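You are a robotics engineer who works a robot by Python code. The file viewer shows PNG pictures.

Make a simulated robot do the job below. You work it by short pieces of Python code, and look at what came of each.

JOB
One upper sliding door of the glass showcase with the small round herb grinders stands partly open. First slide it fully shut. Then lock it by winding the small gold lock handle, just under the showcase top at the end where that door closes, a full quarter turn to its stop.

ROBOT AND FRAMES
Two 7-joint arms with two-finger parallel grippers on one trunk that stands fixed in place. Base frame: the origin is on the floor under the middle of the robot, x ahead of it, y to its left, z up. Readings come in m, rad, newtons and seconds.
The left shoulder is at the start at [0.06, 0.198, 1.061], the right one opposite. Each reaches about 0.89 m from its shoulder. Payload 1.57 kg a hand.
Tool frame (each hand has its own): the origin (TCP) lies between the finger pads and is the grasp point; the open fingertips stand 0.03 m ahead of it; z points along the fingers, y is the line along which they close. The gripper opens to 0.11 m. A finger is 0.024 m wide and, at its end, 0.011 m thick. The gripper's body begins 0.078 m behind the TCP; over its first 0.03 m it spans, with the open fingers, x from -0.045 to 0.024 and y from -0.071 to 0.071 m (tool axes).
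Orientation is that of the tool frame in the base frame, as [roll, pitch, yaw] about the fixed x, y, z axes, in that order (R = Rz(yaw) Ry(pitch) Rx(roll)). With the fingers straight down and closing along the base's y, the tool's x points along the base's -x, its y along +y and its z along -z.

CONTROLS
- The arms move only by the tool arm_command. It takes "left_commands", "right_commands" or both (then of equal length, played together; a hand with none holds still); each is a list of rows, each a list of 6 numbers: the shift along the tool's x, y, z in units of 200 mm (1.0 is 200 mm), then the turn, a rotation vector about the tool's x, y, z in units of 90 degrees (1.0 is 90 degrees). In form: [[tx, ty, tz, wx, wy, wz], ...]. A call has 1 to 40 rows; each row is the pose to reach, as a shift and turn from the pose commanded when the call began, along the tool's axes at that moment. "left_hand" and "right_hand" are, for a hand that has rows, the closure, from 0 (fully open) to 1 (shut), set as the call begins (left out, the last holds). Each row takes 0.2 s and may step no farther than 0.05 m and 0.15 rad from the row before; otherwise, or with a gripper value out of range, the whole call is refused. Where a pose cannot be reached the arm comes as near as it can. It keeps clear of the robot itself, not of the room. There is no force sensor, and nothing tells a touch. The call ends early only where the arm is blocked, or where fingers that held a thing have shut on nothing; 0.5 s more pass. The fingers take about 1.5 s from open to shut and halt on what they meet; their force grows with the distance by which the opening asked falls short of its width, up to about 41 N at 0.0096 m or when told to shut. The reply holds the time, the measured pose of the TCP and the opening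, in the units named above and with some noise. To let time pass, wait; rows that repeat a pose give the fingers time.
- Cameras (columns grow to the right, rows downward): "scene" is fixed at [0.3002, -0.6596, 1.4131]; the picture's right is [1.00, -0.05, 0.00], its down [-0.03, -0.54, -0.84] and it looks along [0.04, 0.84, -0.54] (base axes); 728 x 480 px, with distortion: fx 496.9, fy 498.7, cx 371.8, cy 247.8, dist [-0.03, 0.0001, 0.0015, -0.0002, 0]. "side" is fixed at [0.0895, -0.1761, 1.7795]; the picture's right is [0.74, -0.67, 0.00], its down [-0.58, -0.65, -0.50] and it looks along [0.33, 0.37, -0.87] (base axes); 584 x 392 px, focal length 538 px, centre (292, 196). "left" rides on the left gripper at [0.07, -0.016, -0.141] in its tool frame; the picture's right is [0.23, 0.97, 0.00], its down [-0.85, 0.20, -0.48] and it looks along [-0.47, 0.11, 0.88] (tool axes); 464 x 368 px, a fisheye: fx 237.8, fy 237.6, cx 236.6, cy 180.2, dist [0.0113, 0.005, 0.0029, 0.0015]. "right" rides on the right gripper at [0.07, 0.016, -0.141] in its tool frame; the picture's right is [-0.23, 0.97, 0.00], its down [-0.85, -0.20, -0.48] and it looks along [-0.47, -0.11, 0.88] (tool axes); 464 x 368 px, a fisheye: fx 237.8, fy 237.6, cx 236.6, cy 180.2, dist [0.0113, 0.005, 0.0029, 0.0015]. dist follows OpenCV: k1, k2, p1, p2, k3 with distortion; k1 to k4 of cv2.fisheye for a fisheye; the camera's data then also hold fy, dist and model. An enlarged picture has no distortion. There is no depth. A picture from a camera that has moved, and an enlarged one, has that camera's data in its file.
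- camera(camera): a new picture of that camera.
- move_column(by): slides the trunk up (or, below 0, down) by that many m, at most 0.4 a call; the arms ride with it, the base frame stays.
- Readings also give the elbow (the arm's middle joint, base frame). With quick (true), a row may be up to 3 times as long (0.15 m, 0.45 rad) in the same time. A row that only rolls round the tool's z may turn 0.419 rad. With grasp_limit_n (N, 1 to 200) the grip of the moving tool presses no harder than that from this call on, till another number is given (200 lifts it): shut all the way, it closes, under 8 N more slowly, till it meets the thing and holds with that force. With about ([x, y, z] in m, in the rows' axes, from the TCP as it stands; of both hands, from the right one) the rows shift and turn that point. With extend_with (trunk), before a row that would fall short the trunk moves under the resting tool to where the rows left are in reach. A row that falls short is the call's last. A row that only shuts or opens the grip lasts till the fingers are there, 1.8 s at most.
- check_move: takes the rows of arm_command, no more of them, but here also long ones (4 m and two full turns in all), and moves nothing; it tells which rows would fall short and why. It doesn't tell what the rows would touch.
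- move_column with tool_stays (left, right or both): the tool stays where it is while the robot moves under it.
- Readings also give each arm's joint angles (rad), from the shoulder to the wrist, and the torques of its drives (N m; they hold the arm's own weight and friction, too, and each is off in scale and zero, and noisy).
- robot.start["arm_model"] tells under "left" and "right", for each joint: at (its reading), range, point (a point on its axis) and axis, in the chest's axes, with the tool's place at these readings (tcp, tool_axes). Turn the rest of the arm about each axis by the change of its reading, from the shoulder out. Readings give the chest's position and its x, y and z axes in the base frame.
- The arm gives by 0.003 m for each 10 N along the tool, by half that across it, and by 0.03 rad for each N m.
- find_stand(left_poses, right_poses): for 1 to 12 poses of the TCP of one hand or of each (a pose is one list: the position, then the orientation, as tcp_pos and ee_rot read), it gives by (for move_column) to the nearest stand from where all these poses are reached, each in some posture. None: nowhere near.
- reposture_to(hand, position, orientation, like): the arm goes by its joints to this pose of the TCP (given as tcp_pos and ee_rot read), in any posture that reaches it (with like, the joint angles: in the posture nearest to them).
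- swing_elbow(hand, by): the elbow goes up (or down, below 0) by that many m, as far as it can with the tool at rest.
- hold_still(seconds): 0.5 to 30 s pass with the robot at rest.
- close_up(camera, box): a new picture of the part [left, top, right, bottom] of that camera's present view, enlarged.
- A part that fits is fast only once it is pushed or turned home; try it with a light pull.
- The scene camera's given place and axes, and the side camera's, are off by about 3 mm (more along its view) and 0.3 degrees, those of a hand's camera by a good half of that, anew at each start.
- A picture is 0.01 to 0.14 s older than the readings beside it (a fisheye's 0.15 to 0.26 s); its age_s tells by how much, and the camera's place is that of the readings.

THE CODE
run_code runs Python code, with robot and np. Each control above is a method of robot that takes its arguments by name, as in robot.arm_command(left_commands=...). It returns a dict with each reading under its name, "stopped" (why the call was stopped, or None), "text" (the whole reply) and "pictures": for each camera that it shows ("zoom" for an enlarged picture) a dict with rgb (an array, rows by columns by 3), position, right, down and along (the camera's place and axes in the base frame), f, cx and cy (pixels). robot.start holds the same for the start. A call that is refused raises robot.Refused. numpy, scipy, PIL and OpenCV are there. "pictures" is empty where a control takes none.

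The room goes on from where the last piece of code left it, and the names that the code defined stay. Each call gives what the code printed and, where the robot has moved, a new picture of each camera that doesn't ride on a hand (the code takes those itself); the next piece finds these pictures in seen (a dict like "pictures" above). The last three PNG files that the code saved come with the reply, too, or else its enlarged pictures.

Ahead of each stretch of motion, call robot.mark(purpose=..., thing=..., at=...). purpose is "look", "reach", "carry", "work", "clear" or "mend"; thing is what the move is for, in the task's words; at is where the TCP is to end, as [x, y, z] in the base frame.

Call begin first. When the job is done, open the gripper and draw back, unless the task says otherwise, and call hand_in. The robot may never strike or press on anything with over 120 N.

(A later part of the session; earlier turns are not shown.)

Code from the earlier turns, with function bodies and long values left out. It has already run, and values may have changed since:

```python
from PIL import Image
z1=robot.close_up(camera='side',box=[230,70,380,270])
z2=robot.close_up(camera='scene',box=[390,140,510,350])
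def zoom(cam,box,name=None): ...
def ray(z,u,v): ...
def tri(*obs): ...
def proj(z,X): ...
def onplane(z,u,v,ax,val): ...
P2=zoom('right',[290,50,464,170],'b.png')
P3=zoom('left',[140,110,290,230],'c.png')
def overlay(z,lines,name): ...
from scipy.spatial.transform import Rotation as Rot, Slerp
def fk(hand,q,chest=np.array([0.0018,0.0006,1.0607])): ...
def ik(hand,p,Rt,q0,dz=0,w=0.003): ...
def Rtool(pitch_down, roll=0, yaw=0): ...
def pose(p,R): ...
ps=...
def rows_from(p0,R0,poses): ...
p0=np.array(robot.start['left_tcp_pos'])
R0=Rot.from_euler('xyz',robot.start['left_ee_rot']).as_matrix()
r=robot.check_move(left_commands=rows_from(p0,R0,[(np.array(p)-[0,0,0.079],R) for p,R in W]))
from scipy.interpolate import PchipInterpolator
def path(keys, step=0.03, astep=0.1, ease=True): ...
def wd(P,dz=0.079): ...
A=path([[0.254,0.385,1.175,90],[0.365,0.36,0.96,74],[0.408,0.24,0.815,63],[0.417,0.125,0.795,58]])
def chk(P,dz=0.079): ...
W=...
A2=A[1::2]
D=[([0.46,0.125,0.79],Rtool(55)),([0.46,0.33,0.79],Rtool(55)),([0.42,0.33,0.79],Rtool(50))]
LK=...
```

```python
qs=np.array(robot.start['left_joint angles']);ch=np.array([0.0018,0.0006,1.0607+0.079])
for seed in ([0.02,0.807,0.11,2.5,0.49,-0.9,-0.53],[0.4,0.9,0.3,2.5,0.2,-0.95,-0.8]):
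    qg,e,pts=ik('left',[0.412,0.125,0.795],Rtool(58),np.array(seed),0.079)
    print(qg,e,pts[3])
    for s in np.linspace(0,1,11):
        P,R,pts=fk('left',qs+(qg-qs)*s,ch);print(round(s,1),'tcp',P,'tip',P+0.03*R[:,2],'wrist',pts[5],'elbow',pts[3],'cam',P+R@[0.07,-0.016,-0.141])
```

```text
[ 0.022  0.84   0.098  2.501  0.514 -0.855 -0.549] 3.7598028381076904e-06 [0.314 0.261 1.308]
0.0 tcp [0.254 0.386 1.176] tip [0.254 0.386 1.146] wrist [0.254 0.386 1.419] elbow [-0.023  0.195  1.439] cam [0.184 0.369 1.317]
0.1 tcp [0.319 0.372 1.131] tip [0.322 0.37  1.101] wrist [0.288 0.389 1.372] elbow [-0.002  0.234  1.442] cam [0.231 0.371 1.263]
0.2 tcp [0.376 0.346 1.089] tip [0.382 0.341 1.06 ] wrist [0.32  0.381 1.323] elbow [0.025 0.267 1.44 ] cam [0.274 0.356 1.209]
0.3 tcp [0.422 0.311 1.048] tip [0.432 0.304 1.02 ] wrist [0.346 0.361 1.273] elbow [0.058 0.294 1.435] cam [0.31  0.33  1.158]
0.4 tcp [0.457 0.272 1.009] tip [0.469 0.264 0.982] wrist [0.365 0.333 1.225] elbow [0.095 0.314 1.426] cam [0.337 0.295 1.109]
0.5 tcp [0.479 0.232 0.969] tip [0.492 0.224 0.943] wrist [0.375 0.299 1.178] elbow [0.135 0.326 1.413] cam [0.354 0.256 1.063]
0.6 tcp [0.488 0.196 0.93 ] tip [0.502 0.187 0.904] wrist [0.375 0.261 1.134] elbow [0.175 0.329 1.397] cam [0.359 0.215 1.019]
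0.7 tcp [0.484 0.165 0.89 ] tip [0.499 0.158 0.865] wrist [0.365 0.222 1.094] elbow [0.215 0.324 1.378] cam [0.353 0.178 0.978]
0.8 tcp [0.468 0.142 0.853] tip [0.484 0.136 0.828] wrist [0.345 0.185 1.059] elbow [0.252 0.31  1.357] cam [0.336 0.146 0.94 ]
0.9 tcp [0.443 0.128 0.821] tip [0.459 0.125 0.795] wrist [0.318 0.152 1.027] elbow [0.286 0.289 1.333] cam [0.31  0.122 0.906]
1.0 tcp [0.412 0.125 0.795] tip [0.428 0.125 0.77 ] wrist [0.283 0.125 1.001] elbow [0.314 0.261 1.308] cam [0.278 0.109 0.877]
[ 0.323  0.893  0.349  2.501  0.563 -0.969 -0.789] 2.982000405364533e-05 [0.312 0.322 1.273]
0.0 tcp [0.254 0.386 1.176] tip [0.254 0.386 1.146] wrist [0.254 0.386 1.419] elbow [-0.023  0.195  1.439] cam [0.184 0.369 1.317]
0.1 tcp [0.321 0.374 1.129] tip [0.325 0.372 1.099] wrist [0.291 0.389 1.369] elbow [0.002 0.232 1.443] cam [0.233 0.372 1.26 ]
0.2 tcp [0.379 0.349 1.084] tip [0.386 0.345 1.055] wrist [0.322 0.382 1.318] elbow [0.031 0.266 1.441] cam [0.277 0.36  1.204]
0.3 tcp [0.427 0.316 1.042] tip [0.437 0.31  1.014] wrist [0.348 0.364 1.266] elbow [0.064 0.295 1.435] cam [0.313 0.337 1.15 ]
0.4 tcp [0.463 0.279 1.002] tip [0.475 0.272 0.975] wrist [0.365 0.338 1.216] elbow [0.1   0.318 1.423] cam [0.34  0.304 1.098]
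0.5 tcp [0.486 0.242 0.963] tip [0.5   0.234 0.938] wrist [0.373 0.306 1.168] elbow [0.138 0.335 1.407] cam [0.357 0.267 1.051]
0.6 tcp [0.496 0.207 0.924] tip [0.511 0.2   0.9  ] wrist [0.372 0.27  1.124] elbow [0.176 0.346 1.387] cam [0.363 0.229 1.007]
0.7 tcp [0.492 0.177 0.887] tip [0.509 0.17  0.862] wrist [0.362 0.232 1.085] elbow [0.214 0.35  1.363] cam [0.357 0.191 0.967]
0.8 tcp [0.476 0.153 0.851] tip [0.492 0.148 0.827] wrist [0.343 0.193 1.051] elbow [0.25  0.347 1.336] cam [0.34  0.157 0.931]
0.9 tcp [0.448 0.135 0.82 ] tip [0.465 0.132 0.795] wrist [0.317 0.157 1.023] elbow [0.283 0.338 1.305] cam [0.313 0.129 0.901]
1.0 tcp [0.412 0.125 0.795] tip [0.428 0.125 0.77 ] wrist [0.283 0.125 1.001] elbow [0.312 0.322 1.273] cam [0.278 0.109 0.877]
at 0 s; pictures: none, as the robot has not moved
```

```python
qs2,e,_=ik('left',p0,R0,qs,0.079);print(qs2)
def hull(P,R,w=0.055):
    L=[[sx*0.012,sy*(w+0.012),0.03] for sx in(-1,1) for sy in(-1,1)]+[[x,sy*0.075,z] for x in(-0.045,0.03) for sy in(-1,1) for z in(-0.078,-0.14)]
    return np.array([P+R@l for l in L])
for tgt,pit,yaw in [([0.412,0.125,0.795],58,0),([0.40,0.2,0.79],58,0),([0.385,0.27,0.80],58,0),([0.37,0.32,0.82],58,0),([0.36,0.35,0.84],60,0)]:
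    qg,e,pts=ik('left',tgt,Rtool(pit,0,yaw),np.array([0.7,0.6,0.26,2.5,0.0,-0.7,-0.58]),0.079)
    print(tgt,qg,round(e,5),pts[3])
    o=[]
    for s in np.linspace(0,1,11):
        P,R,pts=fk('left',qs2+(qg-qs2)*s,ch);h=hull(P,R);o.append(h[h[:,0].argmax()])
    print(np.array(o).T)
```

```text
[ 0.847 -0.51   0.239  2.281 -0.183  1.158 -0.569]
[0.412, 0.125, 0.795] [ 0.278  0.881  0.312  2.501  0.558 -0.95  -0.753] 6e-05 [0.313 0.313 1.279]
[[0.3   0.353 0.398 0.436 0.471 0.493 0.503 0.502 0.489 0.467 0.438]
 [0.46  0.442 0.417 0.363 0.327 0.293 0.262 0.235 0.215 0.2   0.192]
 [1.236 1.138 1.103 0.96  0.93  0.9   0.871 0.843 0.816 0.793 0.776]]
[0.4, 0.2, 0.79] [ 0.474  0.764  0.203  2.56   0.292 -0.848 -0.744] 4e-05 [0.276 0.362 1.291]
[[0.3   0.342 0.378 0.406 0.432 0.453 0.464 0.466 0.46  0.446 0.426]
 [0.46  0.451 0.437 0.419 0.376 0.352 0.329 0.309 0.292 0.278 0.267]
 [1.236 1.136 1.1   1.065 0.92  0.889 0.86  0.833 0.808 0.787 0.771]]
[0.385, 0.27, 0.8] [ 0.687  0.61   0.149  2.566  0.05  -0.67  -0.742] 0.00526 [0.223 0.396 1.315]
[[0.3   0.331 0.358 0.38  0.396 0.413 0.425 0.431 0.431 0.425 0.415]
 [0.46  0.46  0.455 0.447 0.436 0.407 0.393 0.378 0.364 0.35  0.338]
 [1.236 1.138 1.103 1.069 1.036 0.893 0.864 0.838 0.815 0.795 0.778]]
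[0.37, 0.32, 0.82] [ 0.868  0.454  0.158  2.566 -0.167 -0.501 -0.678] 0.0067 [0.173 0.404 1.343]
[[0.3   0.322 0.342 0.358 0.37  0.379 0.39  0.398 0.402 0.403 0.401]
 [0.46  0.466 0.468 0.467 0.463 0.457 0.438 0.427 0.415 0.403 0.39 ]
 [1.236 1.142 1.109 1.077 1.047 1.017 0.878 0.853 0.831 0.813 0.798]]
[0.36, 0.35, 0.84] [ 0.957  0.318  0.184  2.566 -0.281 -0.347 -0.6  ] 0.00253 [0.141 0.391 1.37 ]
[[0.3   0.317 0.332 0.344 0.354 0.361 0.366 0.374 0.381 0.385 0.387]
 [0.46  0.468 0.473 0.476 0.475 0.472 0.466 0.452 0.442 0.431 0.418]
 [1.236 1.145 1.116 1.087 1.059 1.032 1.007 0.871 0.851 0.833 0.819]]
at 0 s; pictures: none, as the robot has not moved
```

```python
def show(r):
    print(r['stopped'],'t',r['clock'],'p',r['left_tcp_pos'],'rot',r['left_ee_rot'],'w',r['left_grip_width'],'\n q',r['left_joint angles'],'\n tau',r['left_joint torques'],'elbow',r['left_elbow'],'trunk',r['trunk travel left (down, up)'])
tgt=[0.395,0.28,0.785]
qg,e,pts=ik('left',tgt,Rtool(58),np.array([0.75,0.65,0.26,2.5,0.0,-0.7,-0.65]),0.079);print(qg,e)
print(max(hull(*fk('left',qs2+(qg-qs2)*s,ch)[:2])[:,0].max() for s in np.linspace(0,1,21)))
robot.mark(purpose='reach',thing='handle of the upper sliding door',at=[0.462,0.125,0.79])
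r=robot.move_column(by=0.079,tool_stays='left');show(r);print(r['text'])
```

```text
[ 0.728  0.657  0.158  2.52   0.026 -0.674 -0.761] 7.624811158077502e-06
0.4364659484371824
None t 1.7 p [0.2539, 0.3851, 1.0958] rot [-3.141, -0.002, -3.142] w 0.11 
 q [0.845, -0.511, 0.237, 2.281, -0.183, 1.159, -0.569] 
 tau [-1.23, -5.48, 1.71, -7.58, 0.11, -0.07, -0.04] elbow [-0.013, 0.2055, 1.4409] trunk [-0.588, 0.002]
clock: 1.7
left_tcp_pos: [0.2539, 0.3851, 1.0958]
left_ee_rot: [-3.141, -0.002, -3.142]
left_grip_width: 0.11
left_joint angles: [0.845, -0.511, 0.237, 2.281, -0.183, 1.159, -0.569]
left_joint torques: [-1.23, -5.48, 1.71, -7.58, 0.11, -0.07, -0.04]
left_elbow: [-0.013, 0.2055, 1.4409]
right_tcp_pos: [0.4606, 0.0136, 1.1365]
right_ee_rot: [-3.141, -0.001, -3.14]
right_grip_width: 0.1099
right_joint angles: [-0.876, 0.482, -0.358, 1.538, -0.14, 1.337, 0.588]
right_joint torques: [-4.22, -10.7, 0.39, -7.99, 0.14, -0.01, -0.04]
right_elbow: [0.1806, -0.1705, 1.4229]
trunk travel left (down, up): [-0.588, 0.002]
chest position: [0.0011, 0.0004, 1.1399]
chest axes: [[1.0, 0.0, -0.0008], [0.0, 1.0, -0.0007], [0.0008, 0.0007, 1.0]]
at 2 s; pictures: scene, side
```

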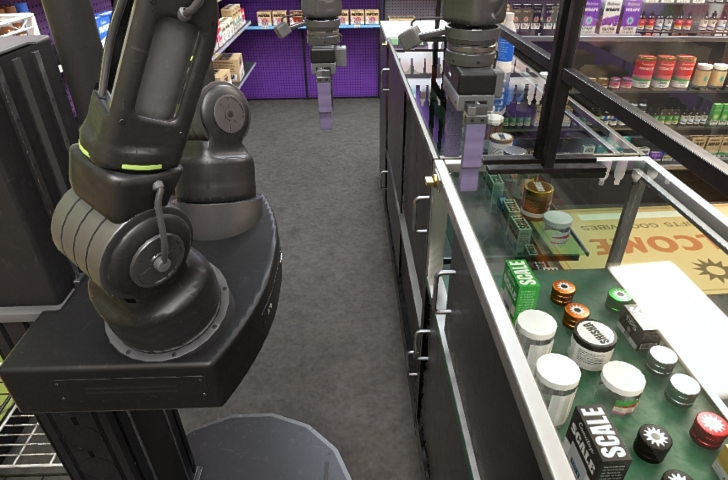

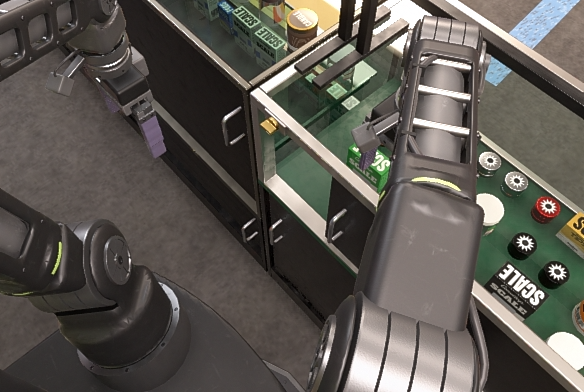

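```python
p0=np.array(r['left_tcp_pos']);R0=Rot.from_euler('xyz',r['left_ee_rot']).as_matrix()
qn=np.array(r['left_joint angles'])
T=[([0.41,0.35,0.82],Rtool(20,-45)),([0.415,0.335,0.92],Rtool(0,-90))]
for yaw in [0,3,6,9,12,15,18,21]:
    # 'yaw' tips the fingers toward +y about base x while passing the straight wrist
    K=path([[0.254,0.385,1.096,90],[0.345,0.375,0.92,72],[0.402,0.25,0.797,61],[0.417,0.125,0.79,58]])
    n=len(K);P=[]
    for i,(p,R) in enumerate(K):
        s=(i+1)/n;a=yaw*np.sin(np.pi*min(1,s/0.85))
        P.append((p,Rot.from_euler('x',a,degrees=True).as_matrix()@R))
    t=robot.check_move(left_commands=rows_from(p0,R0,P+D+T+LK))['text']
    print(yaw,n,wd(P).min(),t[:160])
```

```text
0 20 0.2632442351911049 every row is in reach
3 20 0.259594058926786 every row is in reach
6 20 0.25500464071681406 left hand would fall short: row 24, 25, 26, 27, 28, 29, 30, 31 (row 24: joint 1, 5 at its end (1 is at the shoulder); short by 0.013 m and 0.349 rad; another po
9 20 0.2501752434750217 left hand would fall short: row 10, 11, 12, 24, 25, 26, 27, 28, 29, 30, 31 (row 10: joint 4 at its end (1 is at the shoulder); short by 0.022 m and 0.035 rad; a
12 20 0.24526175969966482 left hand would fall short: row 7, 8, 9, 10, 11, 12, 13, 14, 15, 16, 17, 18, 19, 20, 24, 25, 26, 27, 28, 29, 30, 31 (row 7: joint 4 at its end (1 is at the shou
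15 20 0.23959033918969186 left hand would fall short: row 6, 7, 8, 9, 10, 11, 12, 13, 14, 15, 16, 17, 18, 19, 20, 24, 25, 26, 27, 28, 29, 30, 31 (row 6: joint 4 at its end (1 is at the s
18 20 0.23399264160759092 left hand would fall short: row 6, 7, 8, 9, 10, 11, 12, 13, 14, 15, 16, 17, 18, 19, 20, 21, 24, 25, 26, 27, 28, 29, 30, 31 (row 6: joint 4 at its end (1 is at t
21 20 0.2289709056954605 left hand would fall short: row 5, 6, 7, 8, 9, 10, 11, 12, 13, 14, 15, 16, 17, 18, 19, 20, 21, 22, 24, 25, 26, 27, 28, 29, 30, 31 (row 5: joint 4 at its end (1
at 2 s; pictures: scene, side
```

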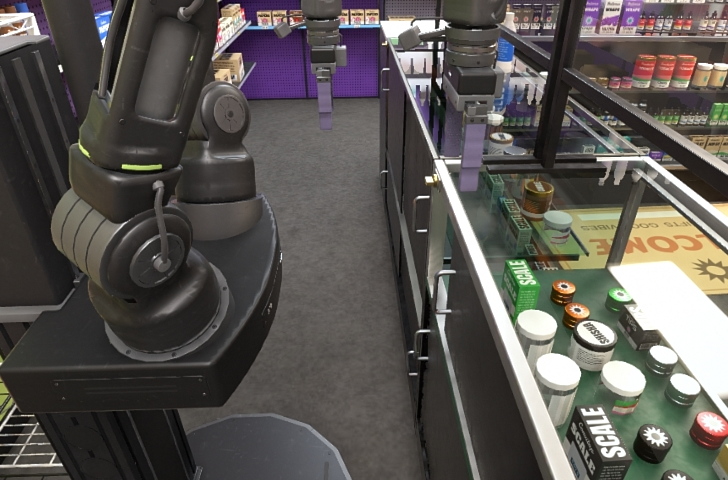

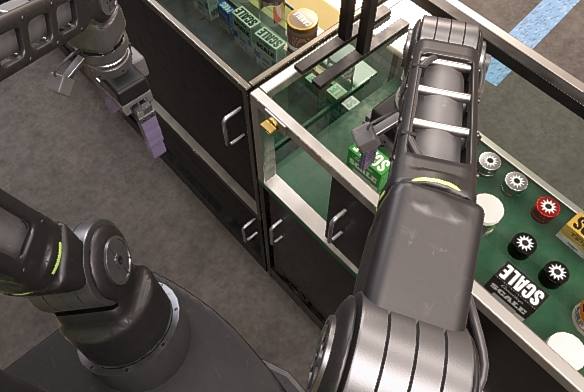

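```python
def mk(yaw):
    K=path([[0.254,0.385,1.096,90],[0.345,0.375,0.92,72],[0.402,0.25,0.797,61],[0.417,0.125,0.79,58]])
    n=len(K);P=[]
    for i,(p,R) in enumerate(K):
        s=(i+1)/n;a=yaw*np.sin(np.pi*min(1,s/0.85))
        P.append((p,Rot.from_euler('x',a,degrees=True).as_matrix()@R))
    return P
for yaw in [1.5,-1.5,-3,-4.5,-6,-8,-10]:
    P=mk(yaw)
    t=robot.check_move(left_commands=rows_from(p0,R0,P+D+T+LK))['text']
    print(yaw,wd(P).min(),t[:100])
```

```text
1.5 0.26156652986548146 every row is in reach
-1.5 0.26350356936973435 every row is in reach
-3 0.2637873157602273 every row is in reach
-4.5 0.26409537034159974 every row is in reach
-6 0.26433352798363763 every row is in reach
-8 0.26441571775822037 every row is in reach
-10 0.2645091754028339 every row is in reach
at 2 s; pictures: scene, side
```

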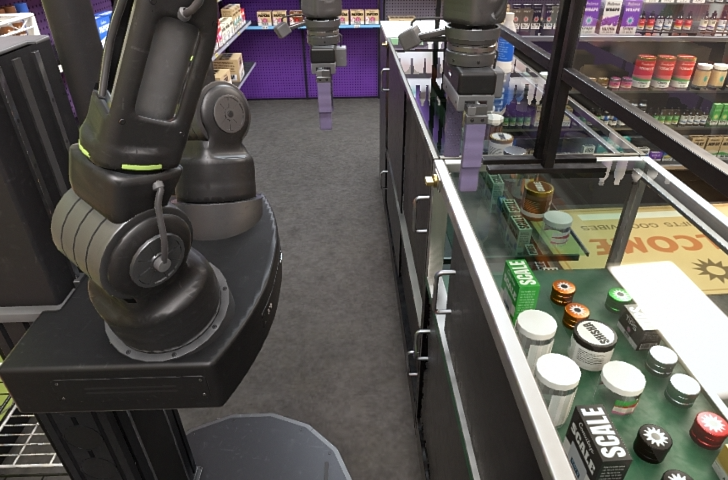

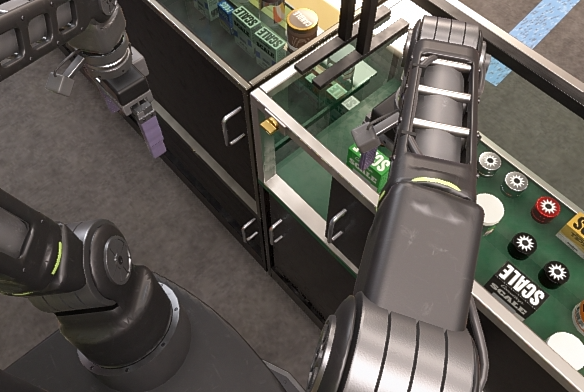

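```python
cur=[p0.copy(),R0.copy()]
def go(P,**kw):
    r=robot.arm_command(left_commands=rows_from(cur[0],cur[1],P),**kw)
    cur[0]=np.array(P[-1][0],float);cur[1]=P[-1][1]
    show(r)
    Rm=Rot.from_euler('xyz',r['left_ee_rot']).as_matrix()
    print(' err mm',(np.array(r['left_tcp_pos'])-cur[0])*1000,'deg',np.degrees(Rot.from_matrix(Rm@cur[1].T).as_rotvec()))
    print([l for l in r['text'].split('\n') if not l.startswith(('left_','right_','chest','clock','trunk'))])
    return r
P=mk(-4)
print(max(hull(p,R)[:,0].max() for p,R in P))
robot.mark(purpose='reach',thing='handle of the upper sliding door',at=[0.462,0.125,0.79])
r=go(P,left_hand=0.6)
c=robot.camera(camera='left')['pictures']['left'];Image.fromarray(c['rgb']).resize((928,736),Image.LANCZOS).save('a.png')
G1=zoom('left',[150,70,330,230],'b.png')
```

```text
0.4430741550808732
None t 6.7 p [0.4183, 0.1269, 0.7896] rot [-3.139, 0.561, -3.137] w 0.0434 
 q [0.459, 0.949, 0.452, 2.482, 0.567, -1.025, -0.901] 
 tau [-4.58, -11.24, 5.29, 0.01, -0.3, -0.61, -0.02] elbow [0.3089, 0.3492, 1.2462] trunk [-0.588, 0.002]
 err mm [ 1.3  1.9 -0.4] deg [-0.126 -0.143  0.184]
["left joints allow a turn about the tool's z of: [4.538, -4.538]"]
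at 7 s; pictures: scene, side, a.png, b.png
```

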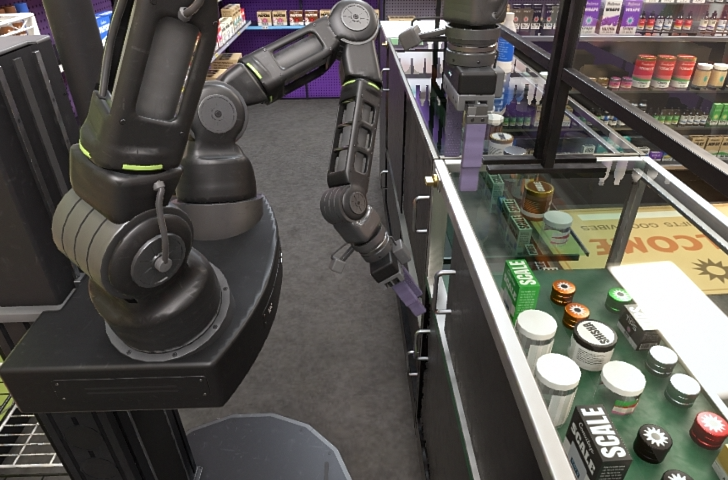

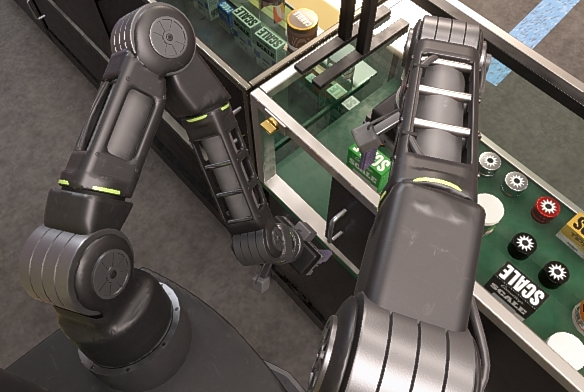

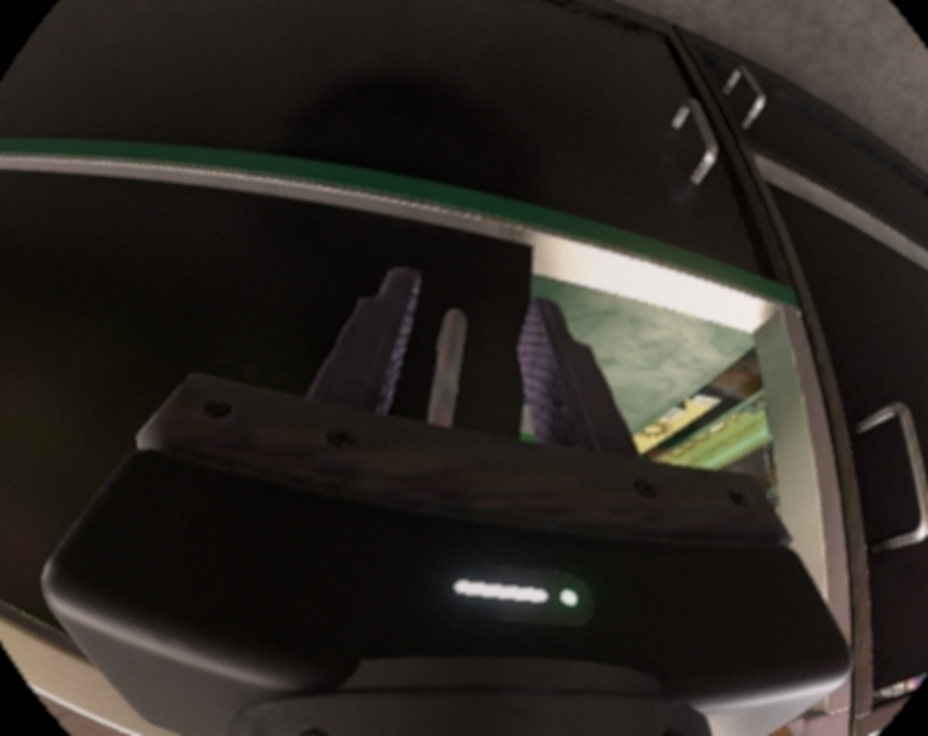

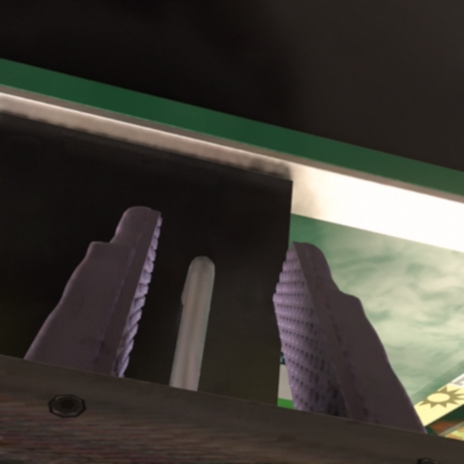

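```python
print('bar',onplane(G1,184,385,0,0.465),onplane(G1,201,270,0,0.465))
print('edge',onplane(G1,292,182,0,0.502),onplane(G1,279,400,0,0.502))
G2=zoom('left',[330,120,464,300],'a.png')
F1=zoom('scene',[380,265,470,325],'b.png')
F2=zoom('side',[285,215,360,280],'c.png')
Pm=np.array(r['left_tcp_pos']);Rm=Rot.from_euler('xyz',r['left_ee_rot']).as_matrix();w=r['left_grip_width']/2
def fing(Pm,Rm,w):
    ls=[]
    for sy in(-1,1):
        c=[Pm+Rm@[x,sy*w,z] for x,z in[(-0.012,0),(-0.012,0.03),(0.012,0.03),(0.012,0)]]
        ls+=[(c[i],c[i+1]) for i in range(3)]
    return ls
ls=fing(Pm,Rm,w)+[([0.465,0.125,0.742],[0.465,0.125,0.843])]
overlay(F1,ls,'b.png');overlay(F2,ls,'c.png')
```

```text
bar [0.465 0.122 0.802] [0.465 0.121 0.752]
edge [0.502 0.166 0.656] [0.502 0.168 0.786]
at 7 s; pictures: a.png, b.png, c.png
```

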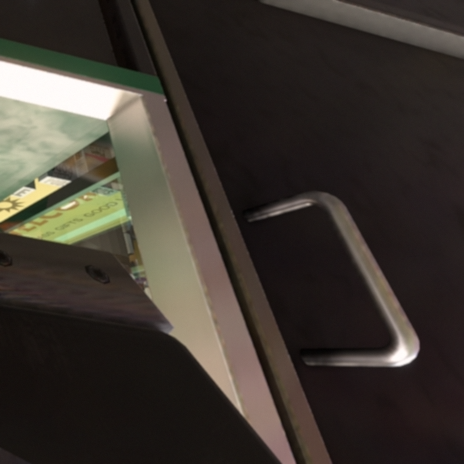

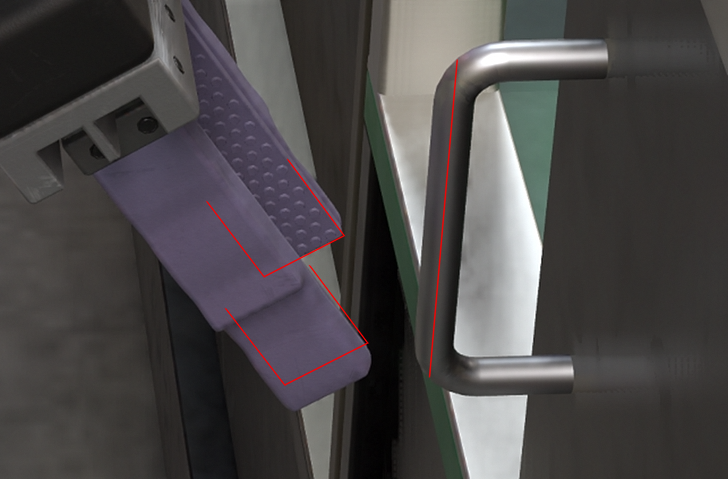

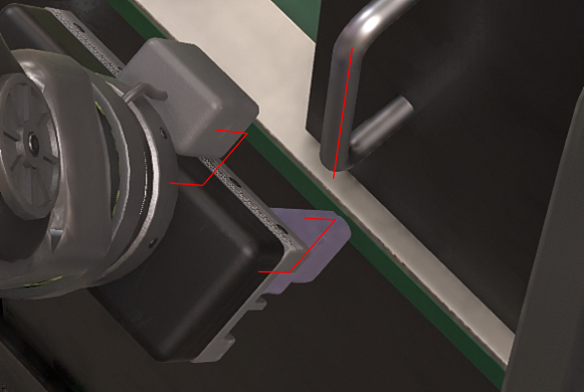

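```python
print('post',onplane(G2,143,97,0,0.492),onplane(G2,240,405,0,0.492),tri((G2,143,97),(P3,232,247),(P2,168,226)))
robot.mark(purpose='reach',thing='handle of the upper sliding door',at=[0.462,0.122,0.792])
r=go(path([[0.417,0.125,0.79,58],[0.462,0.122,0.792,55]],step=0.013))
r=go([(cur[0],cur[1])],left_hand=1.0)
G3=zoom('left',[150,70,330,230],'b.png')
F1=zoom('scene',[380,255,485,325],'c.png')
```

```text
post [0.492 0.372 0.653] [0.492 0.371 0.866] (array([0.491, 0.371, 0.652]), [0.0012, 0.0009, 0.0014])
None t 8.0 p [0.4638, 0.1219, 0.7942] rot [-3.138, 0.612, -3.134] w 0.0434 
 q [0.426, 0.956, 0.447, 2.368, 0.571, -0.972, -0.927] 
 tau [-4.36, -12.41, 5.3, -1.0, -0.46, -0.46, -0.05] elbow [0.3134, 0.3402, 1.25] trunk [-0.588, 0.002]
 err mm [ 1.8 -0.1  2.2] deg [-0.168 -0.066  0.317]
["left joints allow a turn about the tool's z of: [4.712, -4.712]"]
None t 9.1 p [0.4634, 0.1224, 0.7937] rot [3.141, 0.61, 3.138] w 0.0101 
 q [0.424, 0.956, 0.443, 2.368, 0.569, -0.969, -0.932] 
 tau [-5.08, -12.03, 6.03, -0.24, -0.53, -0.26, -0.06] elbow [0.3134, 0.3402, 1.25] trunk [-0.588, 0.002]
 err mm [1.4 0.4 1.7] deg [ 0.028  0.05  -0.186]
["left joints allow a turn about the tool's z of: [4.712, -4.712]"]
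at 9 s; pictures: scene, side, b.png, c.png
```

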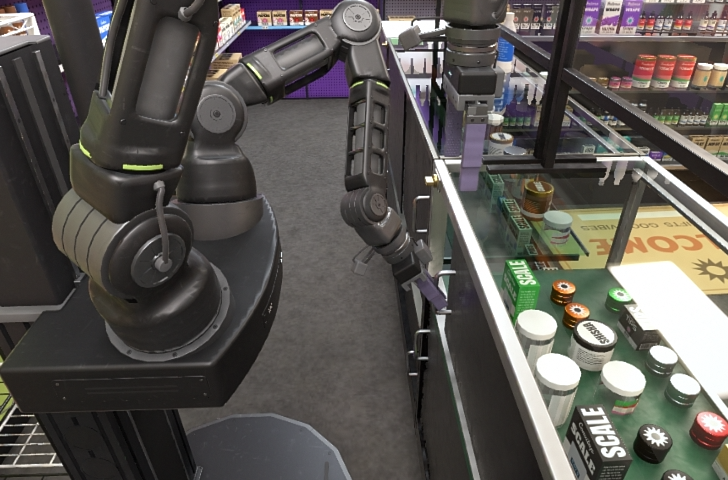

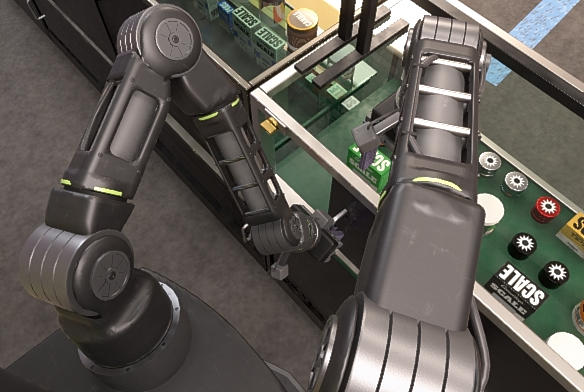

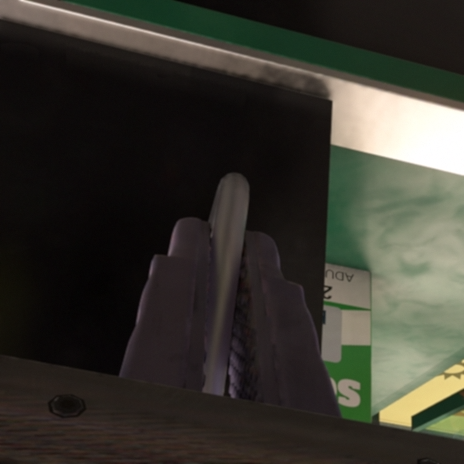

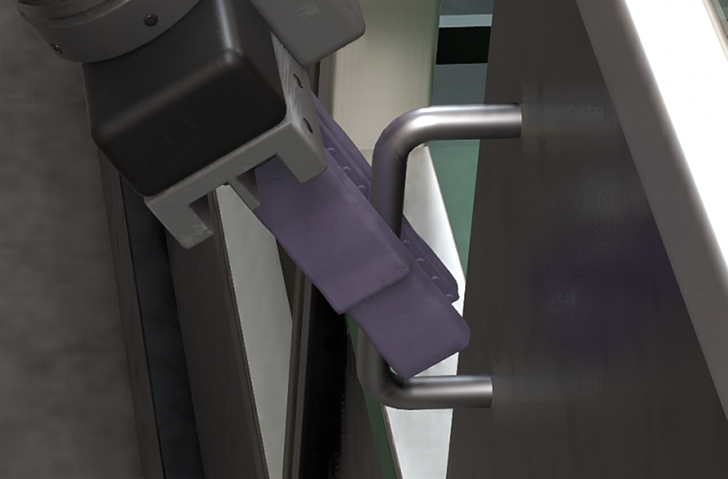

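```python
print('box',onplane(F1,365,25,1,0.12),onplane(F1,365,25,1,0.16),'edge',onplane(G3,331,102,0,0.502),onplane(G3,322,340,0,0.502))
ys=[0.127,0.138,0.155,0.175,0.196,0.217,0.238,0.258,0.276,0.291,0.303,0.312,0.318,0.322,0.325,0.328,0.330]
P=[(np.array([0.462,y,0.792]),Rtool(55)) for y in ys]
t=robot.check_move(left_commands=rows_from(*cur,P))['text'];print(t)
robot.mark(purpose='work',thing='upper sliding door',at=[0.462,0.33,0.792])
if 'every row' in t: r=go(P)
G4=zoom('left',[170,60,370,260],'a.png')
F1=zoom('right',[330,50,464,160],'b.png')
F2=zoom('scene',[380,150,500,290],'c.png')
```

```text
box [0.454 0.12  0.879] [0.462 0.16  0.852] edge [0.502 0.165 0.655] [0.502 0.167 0.781]
every row is in reach
None t 12.7 p [0.4626, 0.3239, 0.7925] rot [-3.14, 0.607, 3.136] w 0.0101 
 q [0.916, 0.672, 0.349, 2.309, 0.101, -0.489, -0.939] 
 tau [-0.29, -18.0, -0.56, -7.69, 1.17, -2.73, -0.09] elbow [0.2033, 0.4313, 1.2869] trunk [-0.588, 0.002]
 err mm [ 0.6 -6.1  0.5] deg [-0.074  0.222 -0.373]
["left joints allow a turn about the tool's z of: [4.363, -5.76]"]
at 13 s; pictures: scene, side, a.png, b.png, c.png
```

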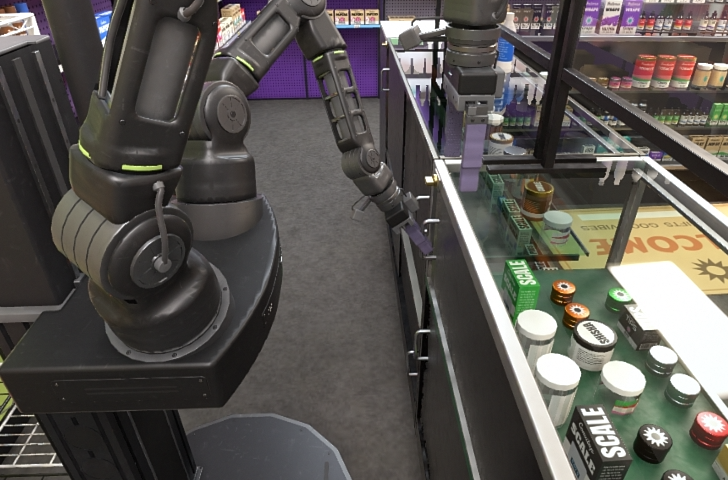

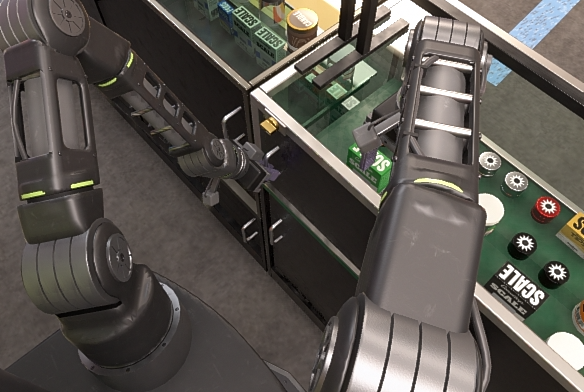

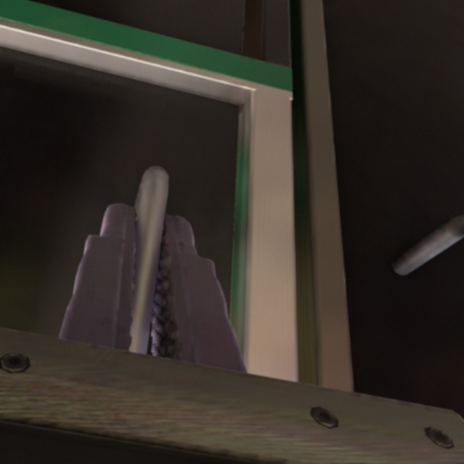

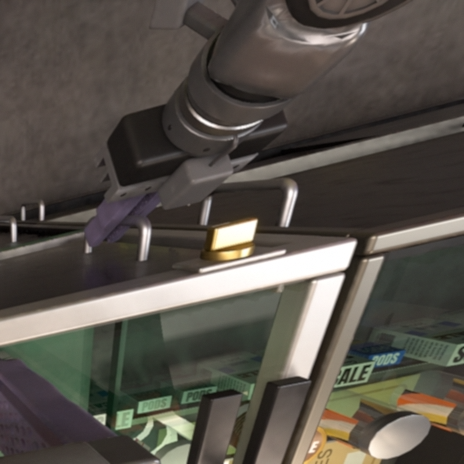

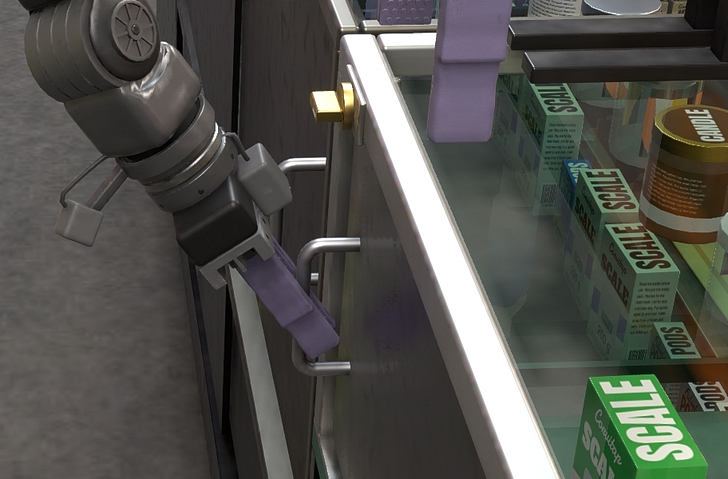

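```python
E1=zoom('left',[258,88,298,128])
im=(255*(E1['rgb']/255.)**0.55).astype(np.uint8);Image.fromarray(im).resize((928,928),Image.LANCZOS).save('a.png')
E2=zoom('side',[255,130,300,195],'b.png')
E3=zoom('scene',[415,255,460,300],'c.png')
def jac(q):
    P,R,_=fk('left',q,ch);J=np.zeros((6,7))
    for i in range(7):
        d=np.array(q,float);d[i]+=1e-5;P2_,R2,_=fk('left',d,ch)
        J[:,i]=np.r_[P2_-P,Rot.from_matrix(R2@R.T).as_rotvec()]/1e-5
    return J
print(jac(r['left_joint angles']))
print('edge',onplane(G4,238,106,0,0.502),onplane(G4,229,320,0,0.502),'post',onplane(G4,254,90,0,0.492),onplane(G4,247,360,0,0.492))
```

```text
[[-0.237 -0.171  0.324 -0.379 -0.075 -0.119  0.   ]
 [ 0.378 -0.358 -0.359 -0.411  0.068 -0.195 -0.   ]
 [-0.138 -0.33   0.247 -0.112 -0.053 -0.083  0.   ]
 [-0.001 -0.793 -0.379 -0.582 -0.277 -0.656 -0.575]
 [ 0.342  0.572 -0.732  0.664  0.38   0.596  0.003]
 [ 0.94  -0.209 -0.567 -0.469  0.882 -0.463  0.818]]
edge [0.502 0.368 0.654] [0.502 0.369 0.788] post [0.492 0.373 0.651] [0.492 0.374 0.808]
at 13 s; pictures: a.png, b.png, c.png
```

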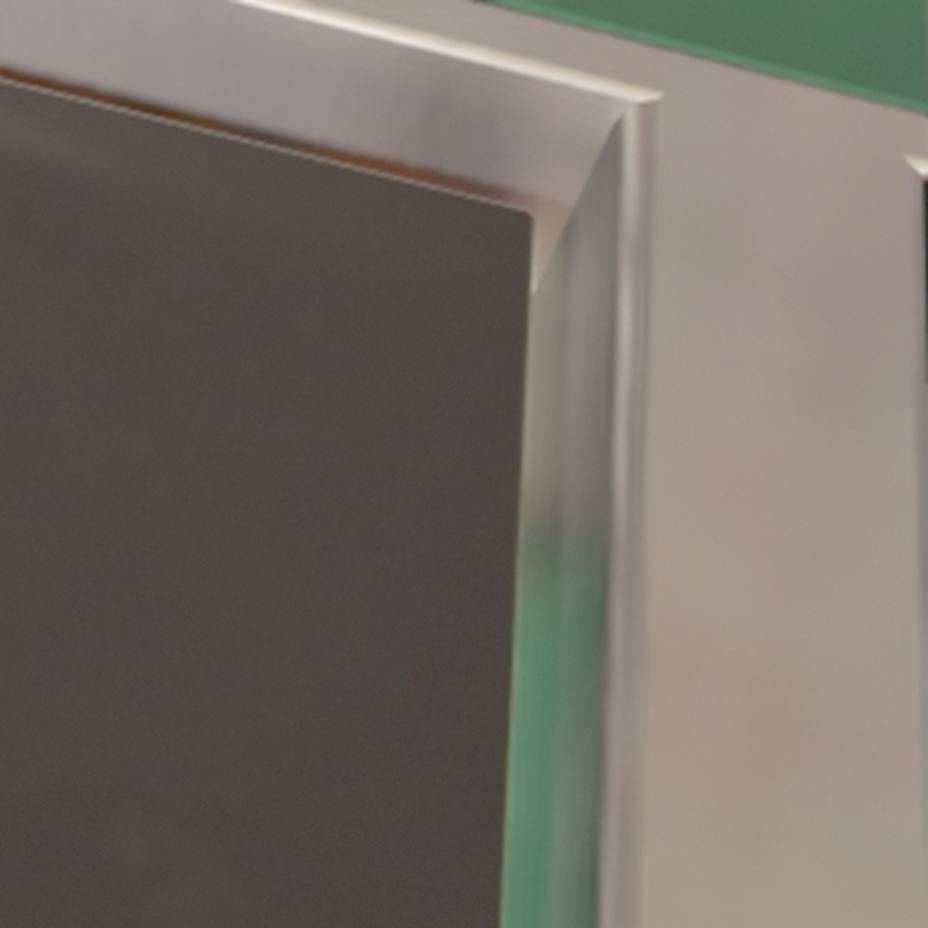

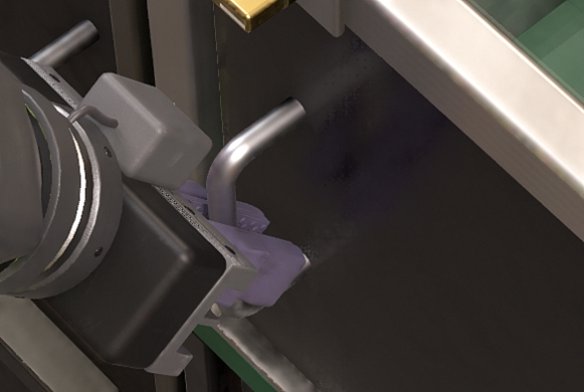

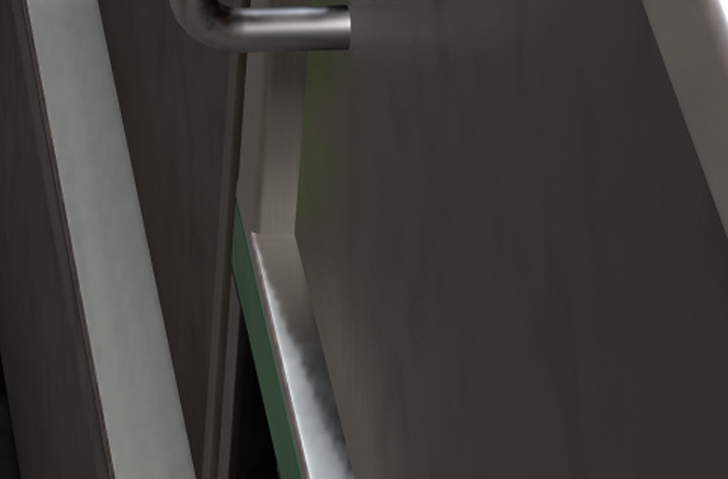

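```python
robot.mark(purpose='work',thing='upper sliding door',at=[0.462,0.334,0.792])
r=go([(np.array([0.462,y,0.792]),Rtool(55)) for y in (0.332,0.334)])
E1b=zoom('left',[258,88,298,128])
im=(255*(E1b['rgb']/255.)**0.55).astype(np.uint8);Image.fromarray(im).resize((928,928),Image.LANCZOS).save('a.png')
E2b=zoom('side',[255,130,300,195],'b.png')
E3b=zoom('scene',[415,255,460,300],'c.png')
```

```text
None t 13.5 p [0.4626, 0.3239, 0.7925] rot [-3.14, 0.607, 3.131] w 0.0101 
 q [0.92, 0.67, 0.349, 2.307, 0.094, -0.482, -0.939] 
 tau [2.65, -19.58, -2.06, -8.81, 1.37, -3.85, 0.13] elbow [0.2024, 0.4306, 1.2928] trunk [-0.588, 0.002]
 err mm [  0.6 -10.1   0.5] deg [-0.074  0.222 -0.659]
["left joints allow a turn about the tool's z of: [4.363, -5.76]"]
at 13 s; pictures: scene, side, a.png, b.png, c.png
```

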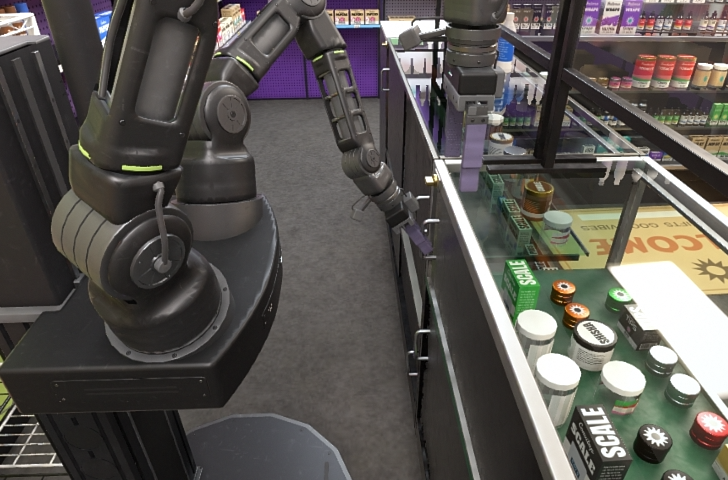

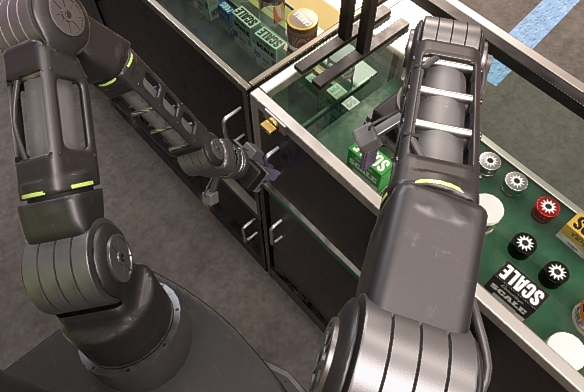

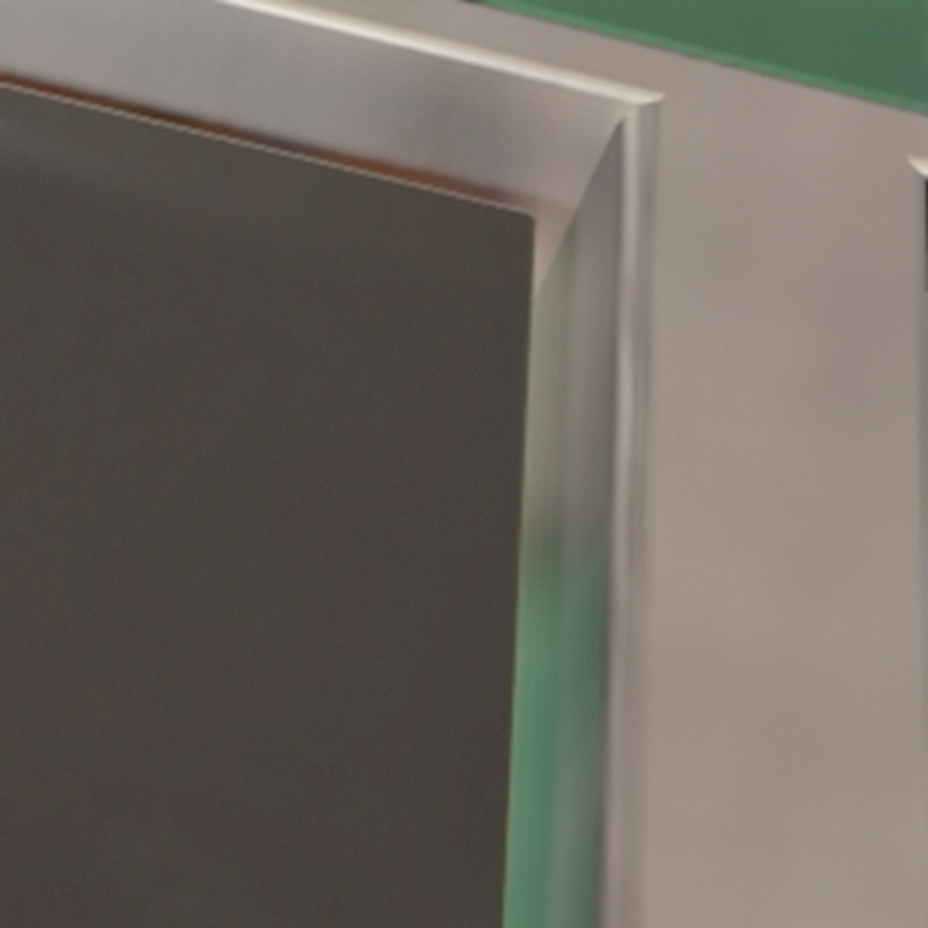

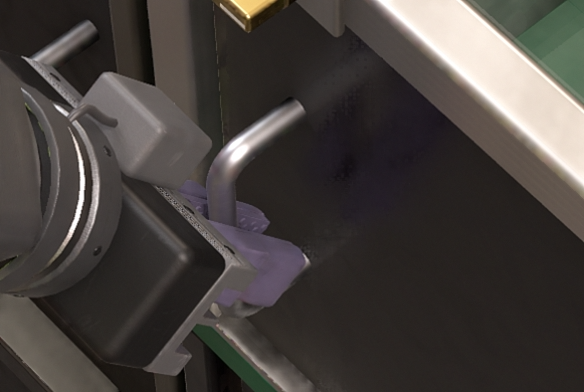

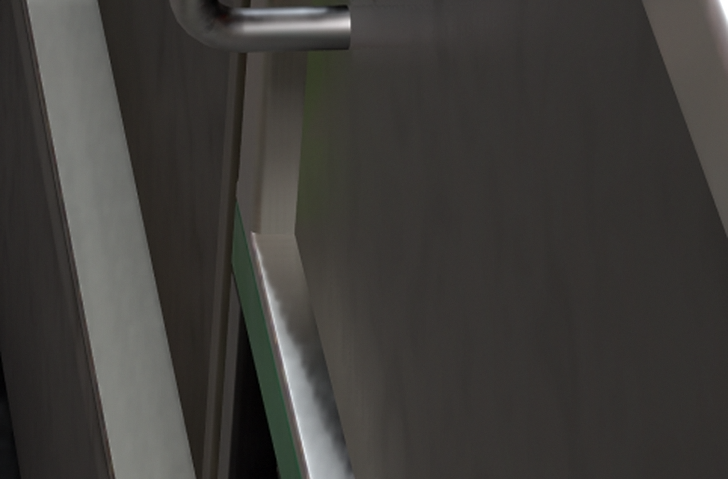

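```python
print('lower handle root',tri((P3,200,190),(P2,92,233)), tri((z1['pictures']['zoom'],244,294),(z2['pictures']['zoom'],318,436),(P3,200,190)))
print('upper handle root now',tri((E2b,297,107),(F2,360,244),(F1,143,259)))
N=zoom('left',[180,0,330,120])
im=(255*(N['rgb']/255.)**0.55).astype(np.uint8);Image.fromarray(im).resize((928,928),Image.LANCZOS).save('a.png')
Tr=path([[0.462,0.326,0.792,55,0],[0.422,0.327,0.797,49,-3],[0.405,0.345,0.835,22,-45],[0.412,0.335,0.915,3,-84],[0.423,0.319,0.946,0,-90]],step=0.022,astep=0.11)
print(len(Tr),wd(Tr));print(np.array([hull(p,R,0.02)[:,0].max() for p,R in Tr]))
print(robot.check_move(left_commands=rows_from(*cur,Tr+LK[1:]))['text'])
print(robot.check_move(left_commands=rows_from(*cur,Tr+[LK[1],([0.447,0.319,0.946],Rtool(0,-135)),([0.447,0.319,0.946],Rtool(0,-183))]))['text'])
```

```text
lower handle root (array([0.499, 0.323, 0.513]), [0.0017, 0.0017]) (array([0.503, 0.326, 0.507]), [0.0046, 0.0025, 0.0026])
upper handle root now (array([0.502, 0.327, 0.842]), [0.0029, 0.0007, 0.0033])
22 [0.314 0.3   0.289 0.284 0.28  0.277 0.277 0.277 0.279 0.282 0.284 0.286 0.287 0.287 0.287 0.285 0.282 0.279 0.275 0.27  0.263 0.258]
[0.477 0.463 0.453 0.45  0.449 0.448 0.447 0.446 0.446 0.445 0.445 0.444 0.444 0.443 0.443 0.443 0.443 0.443 0.444 0.446 0.45  0.453]
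every row is in reach
left hand would fall short: row 25 (row 25: joint 4 at its end (1 is at the shoulder); short by 0.002 m and 3.63 rad; another posture of the arm reaches the last pose; with extend_with the robot looks for a place from which the rows are in reach)
at 13 s; pictures: scene, side, a.png
```

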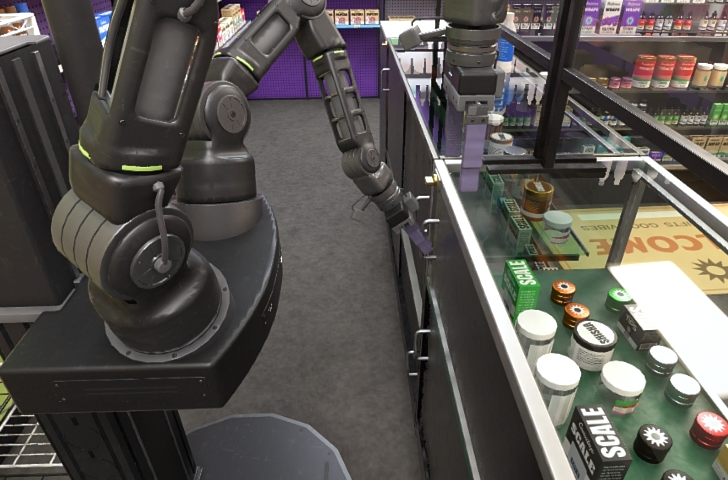

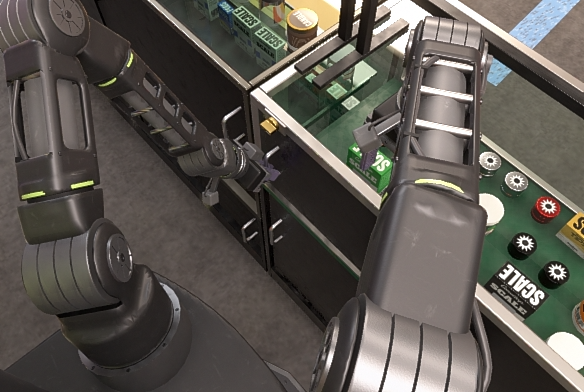

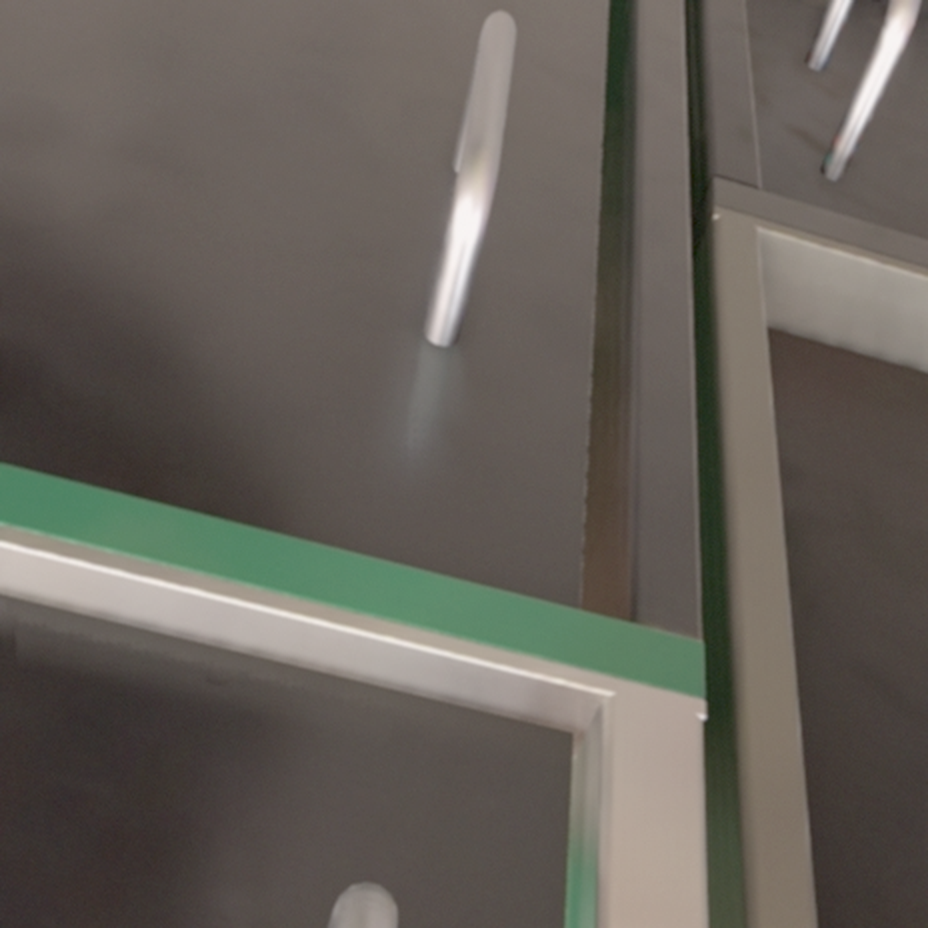

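```python
robot.mark(purpose='clear',thing='handle of the upper sliding door',at=[0.462,0.325,0.792])
r=go([(np.array([0.462,y,0.792]),Rtool(55)) for y in (0.331,0.328,0.326,0.325)],left_hand=0.66)
assert r['left_grip_width']>0.03
Tr=path([[0.462,0.325,0.792,55,0],[0.422,0.326,0.797,49,-3],[0.405,0.345,0.835,22,-45],[0.412,0.335,0.915,3,-84],[0.423,0.317,0.946,0,-90]],step=0.022,astep=0.11)
t=robot.check_move(left_commands=rows_from(*cur,Tr+LK[1:]))['text'];print(t)
assert 'every row' in t
robot.mark(purpose='reach',thing='small gold lock handle',at=[0.447,0.317,0.946])
r=go(Tr)
K1=zoom('left',[170,110,300,240]);Image.fromarray(K1['rgb']).resize((928,928),Image.LANCZOS).save('a.png')
K2=zoom('scene',[385,150,461,205],'b.png')
K3=zoom('side',[225,100,305,160],'c.png')
```

```text
None t 14.7 p [0.4629, 0.3267, 0.793] rot [-3.14, 0.611, -3.141] w 0.0379 
 q [0.918, 0.672, 0.347, 2.311, 0.099, -0.494, -0.932] 
 tau [-3.93, -13.16, 4.58, -1.44, -0.14, -0.65, -0.01] elbow [0.2013, 0.4282, 1.2899] trunk [-0.588, 0.002]
 err mm [0.9 1.7 1. ] deg [-0.075 -0.008 -0.018]
["left joints allow a turn about the tool's z of: [4.363, -5.76]"]
every row is in reach
None t 19.9 p [0.4241, 0.3181, 0.9471] rot [-1.574, 0.002, -1.575] w 0.0379 
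 q [1.969, 1.129, 0.798, 2.559, -1.243, -0.934, 0.71] 
 tau [-0.96, -8.94, 5.45, 3.19, -0.72, -0.99, -0.02] elbow [-0.0266, 0.4958, 1.1425] trunk [-0.588, 0.002]
 err mm [1.1 1.1 1.1] deg [ 0.115  0.183 -0.241]
["left joints allow a turn about the tool's z of: [3.84, -2.443]"]
at 20 s; pictures: scene, side, a.png, b.png, c.png
```

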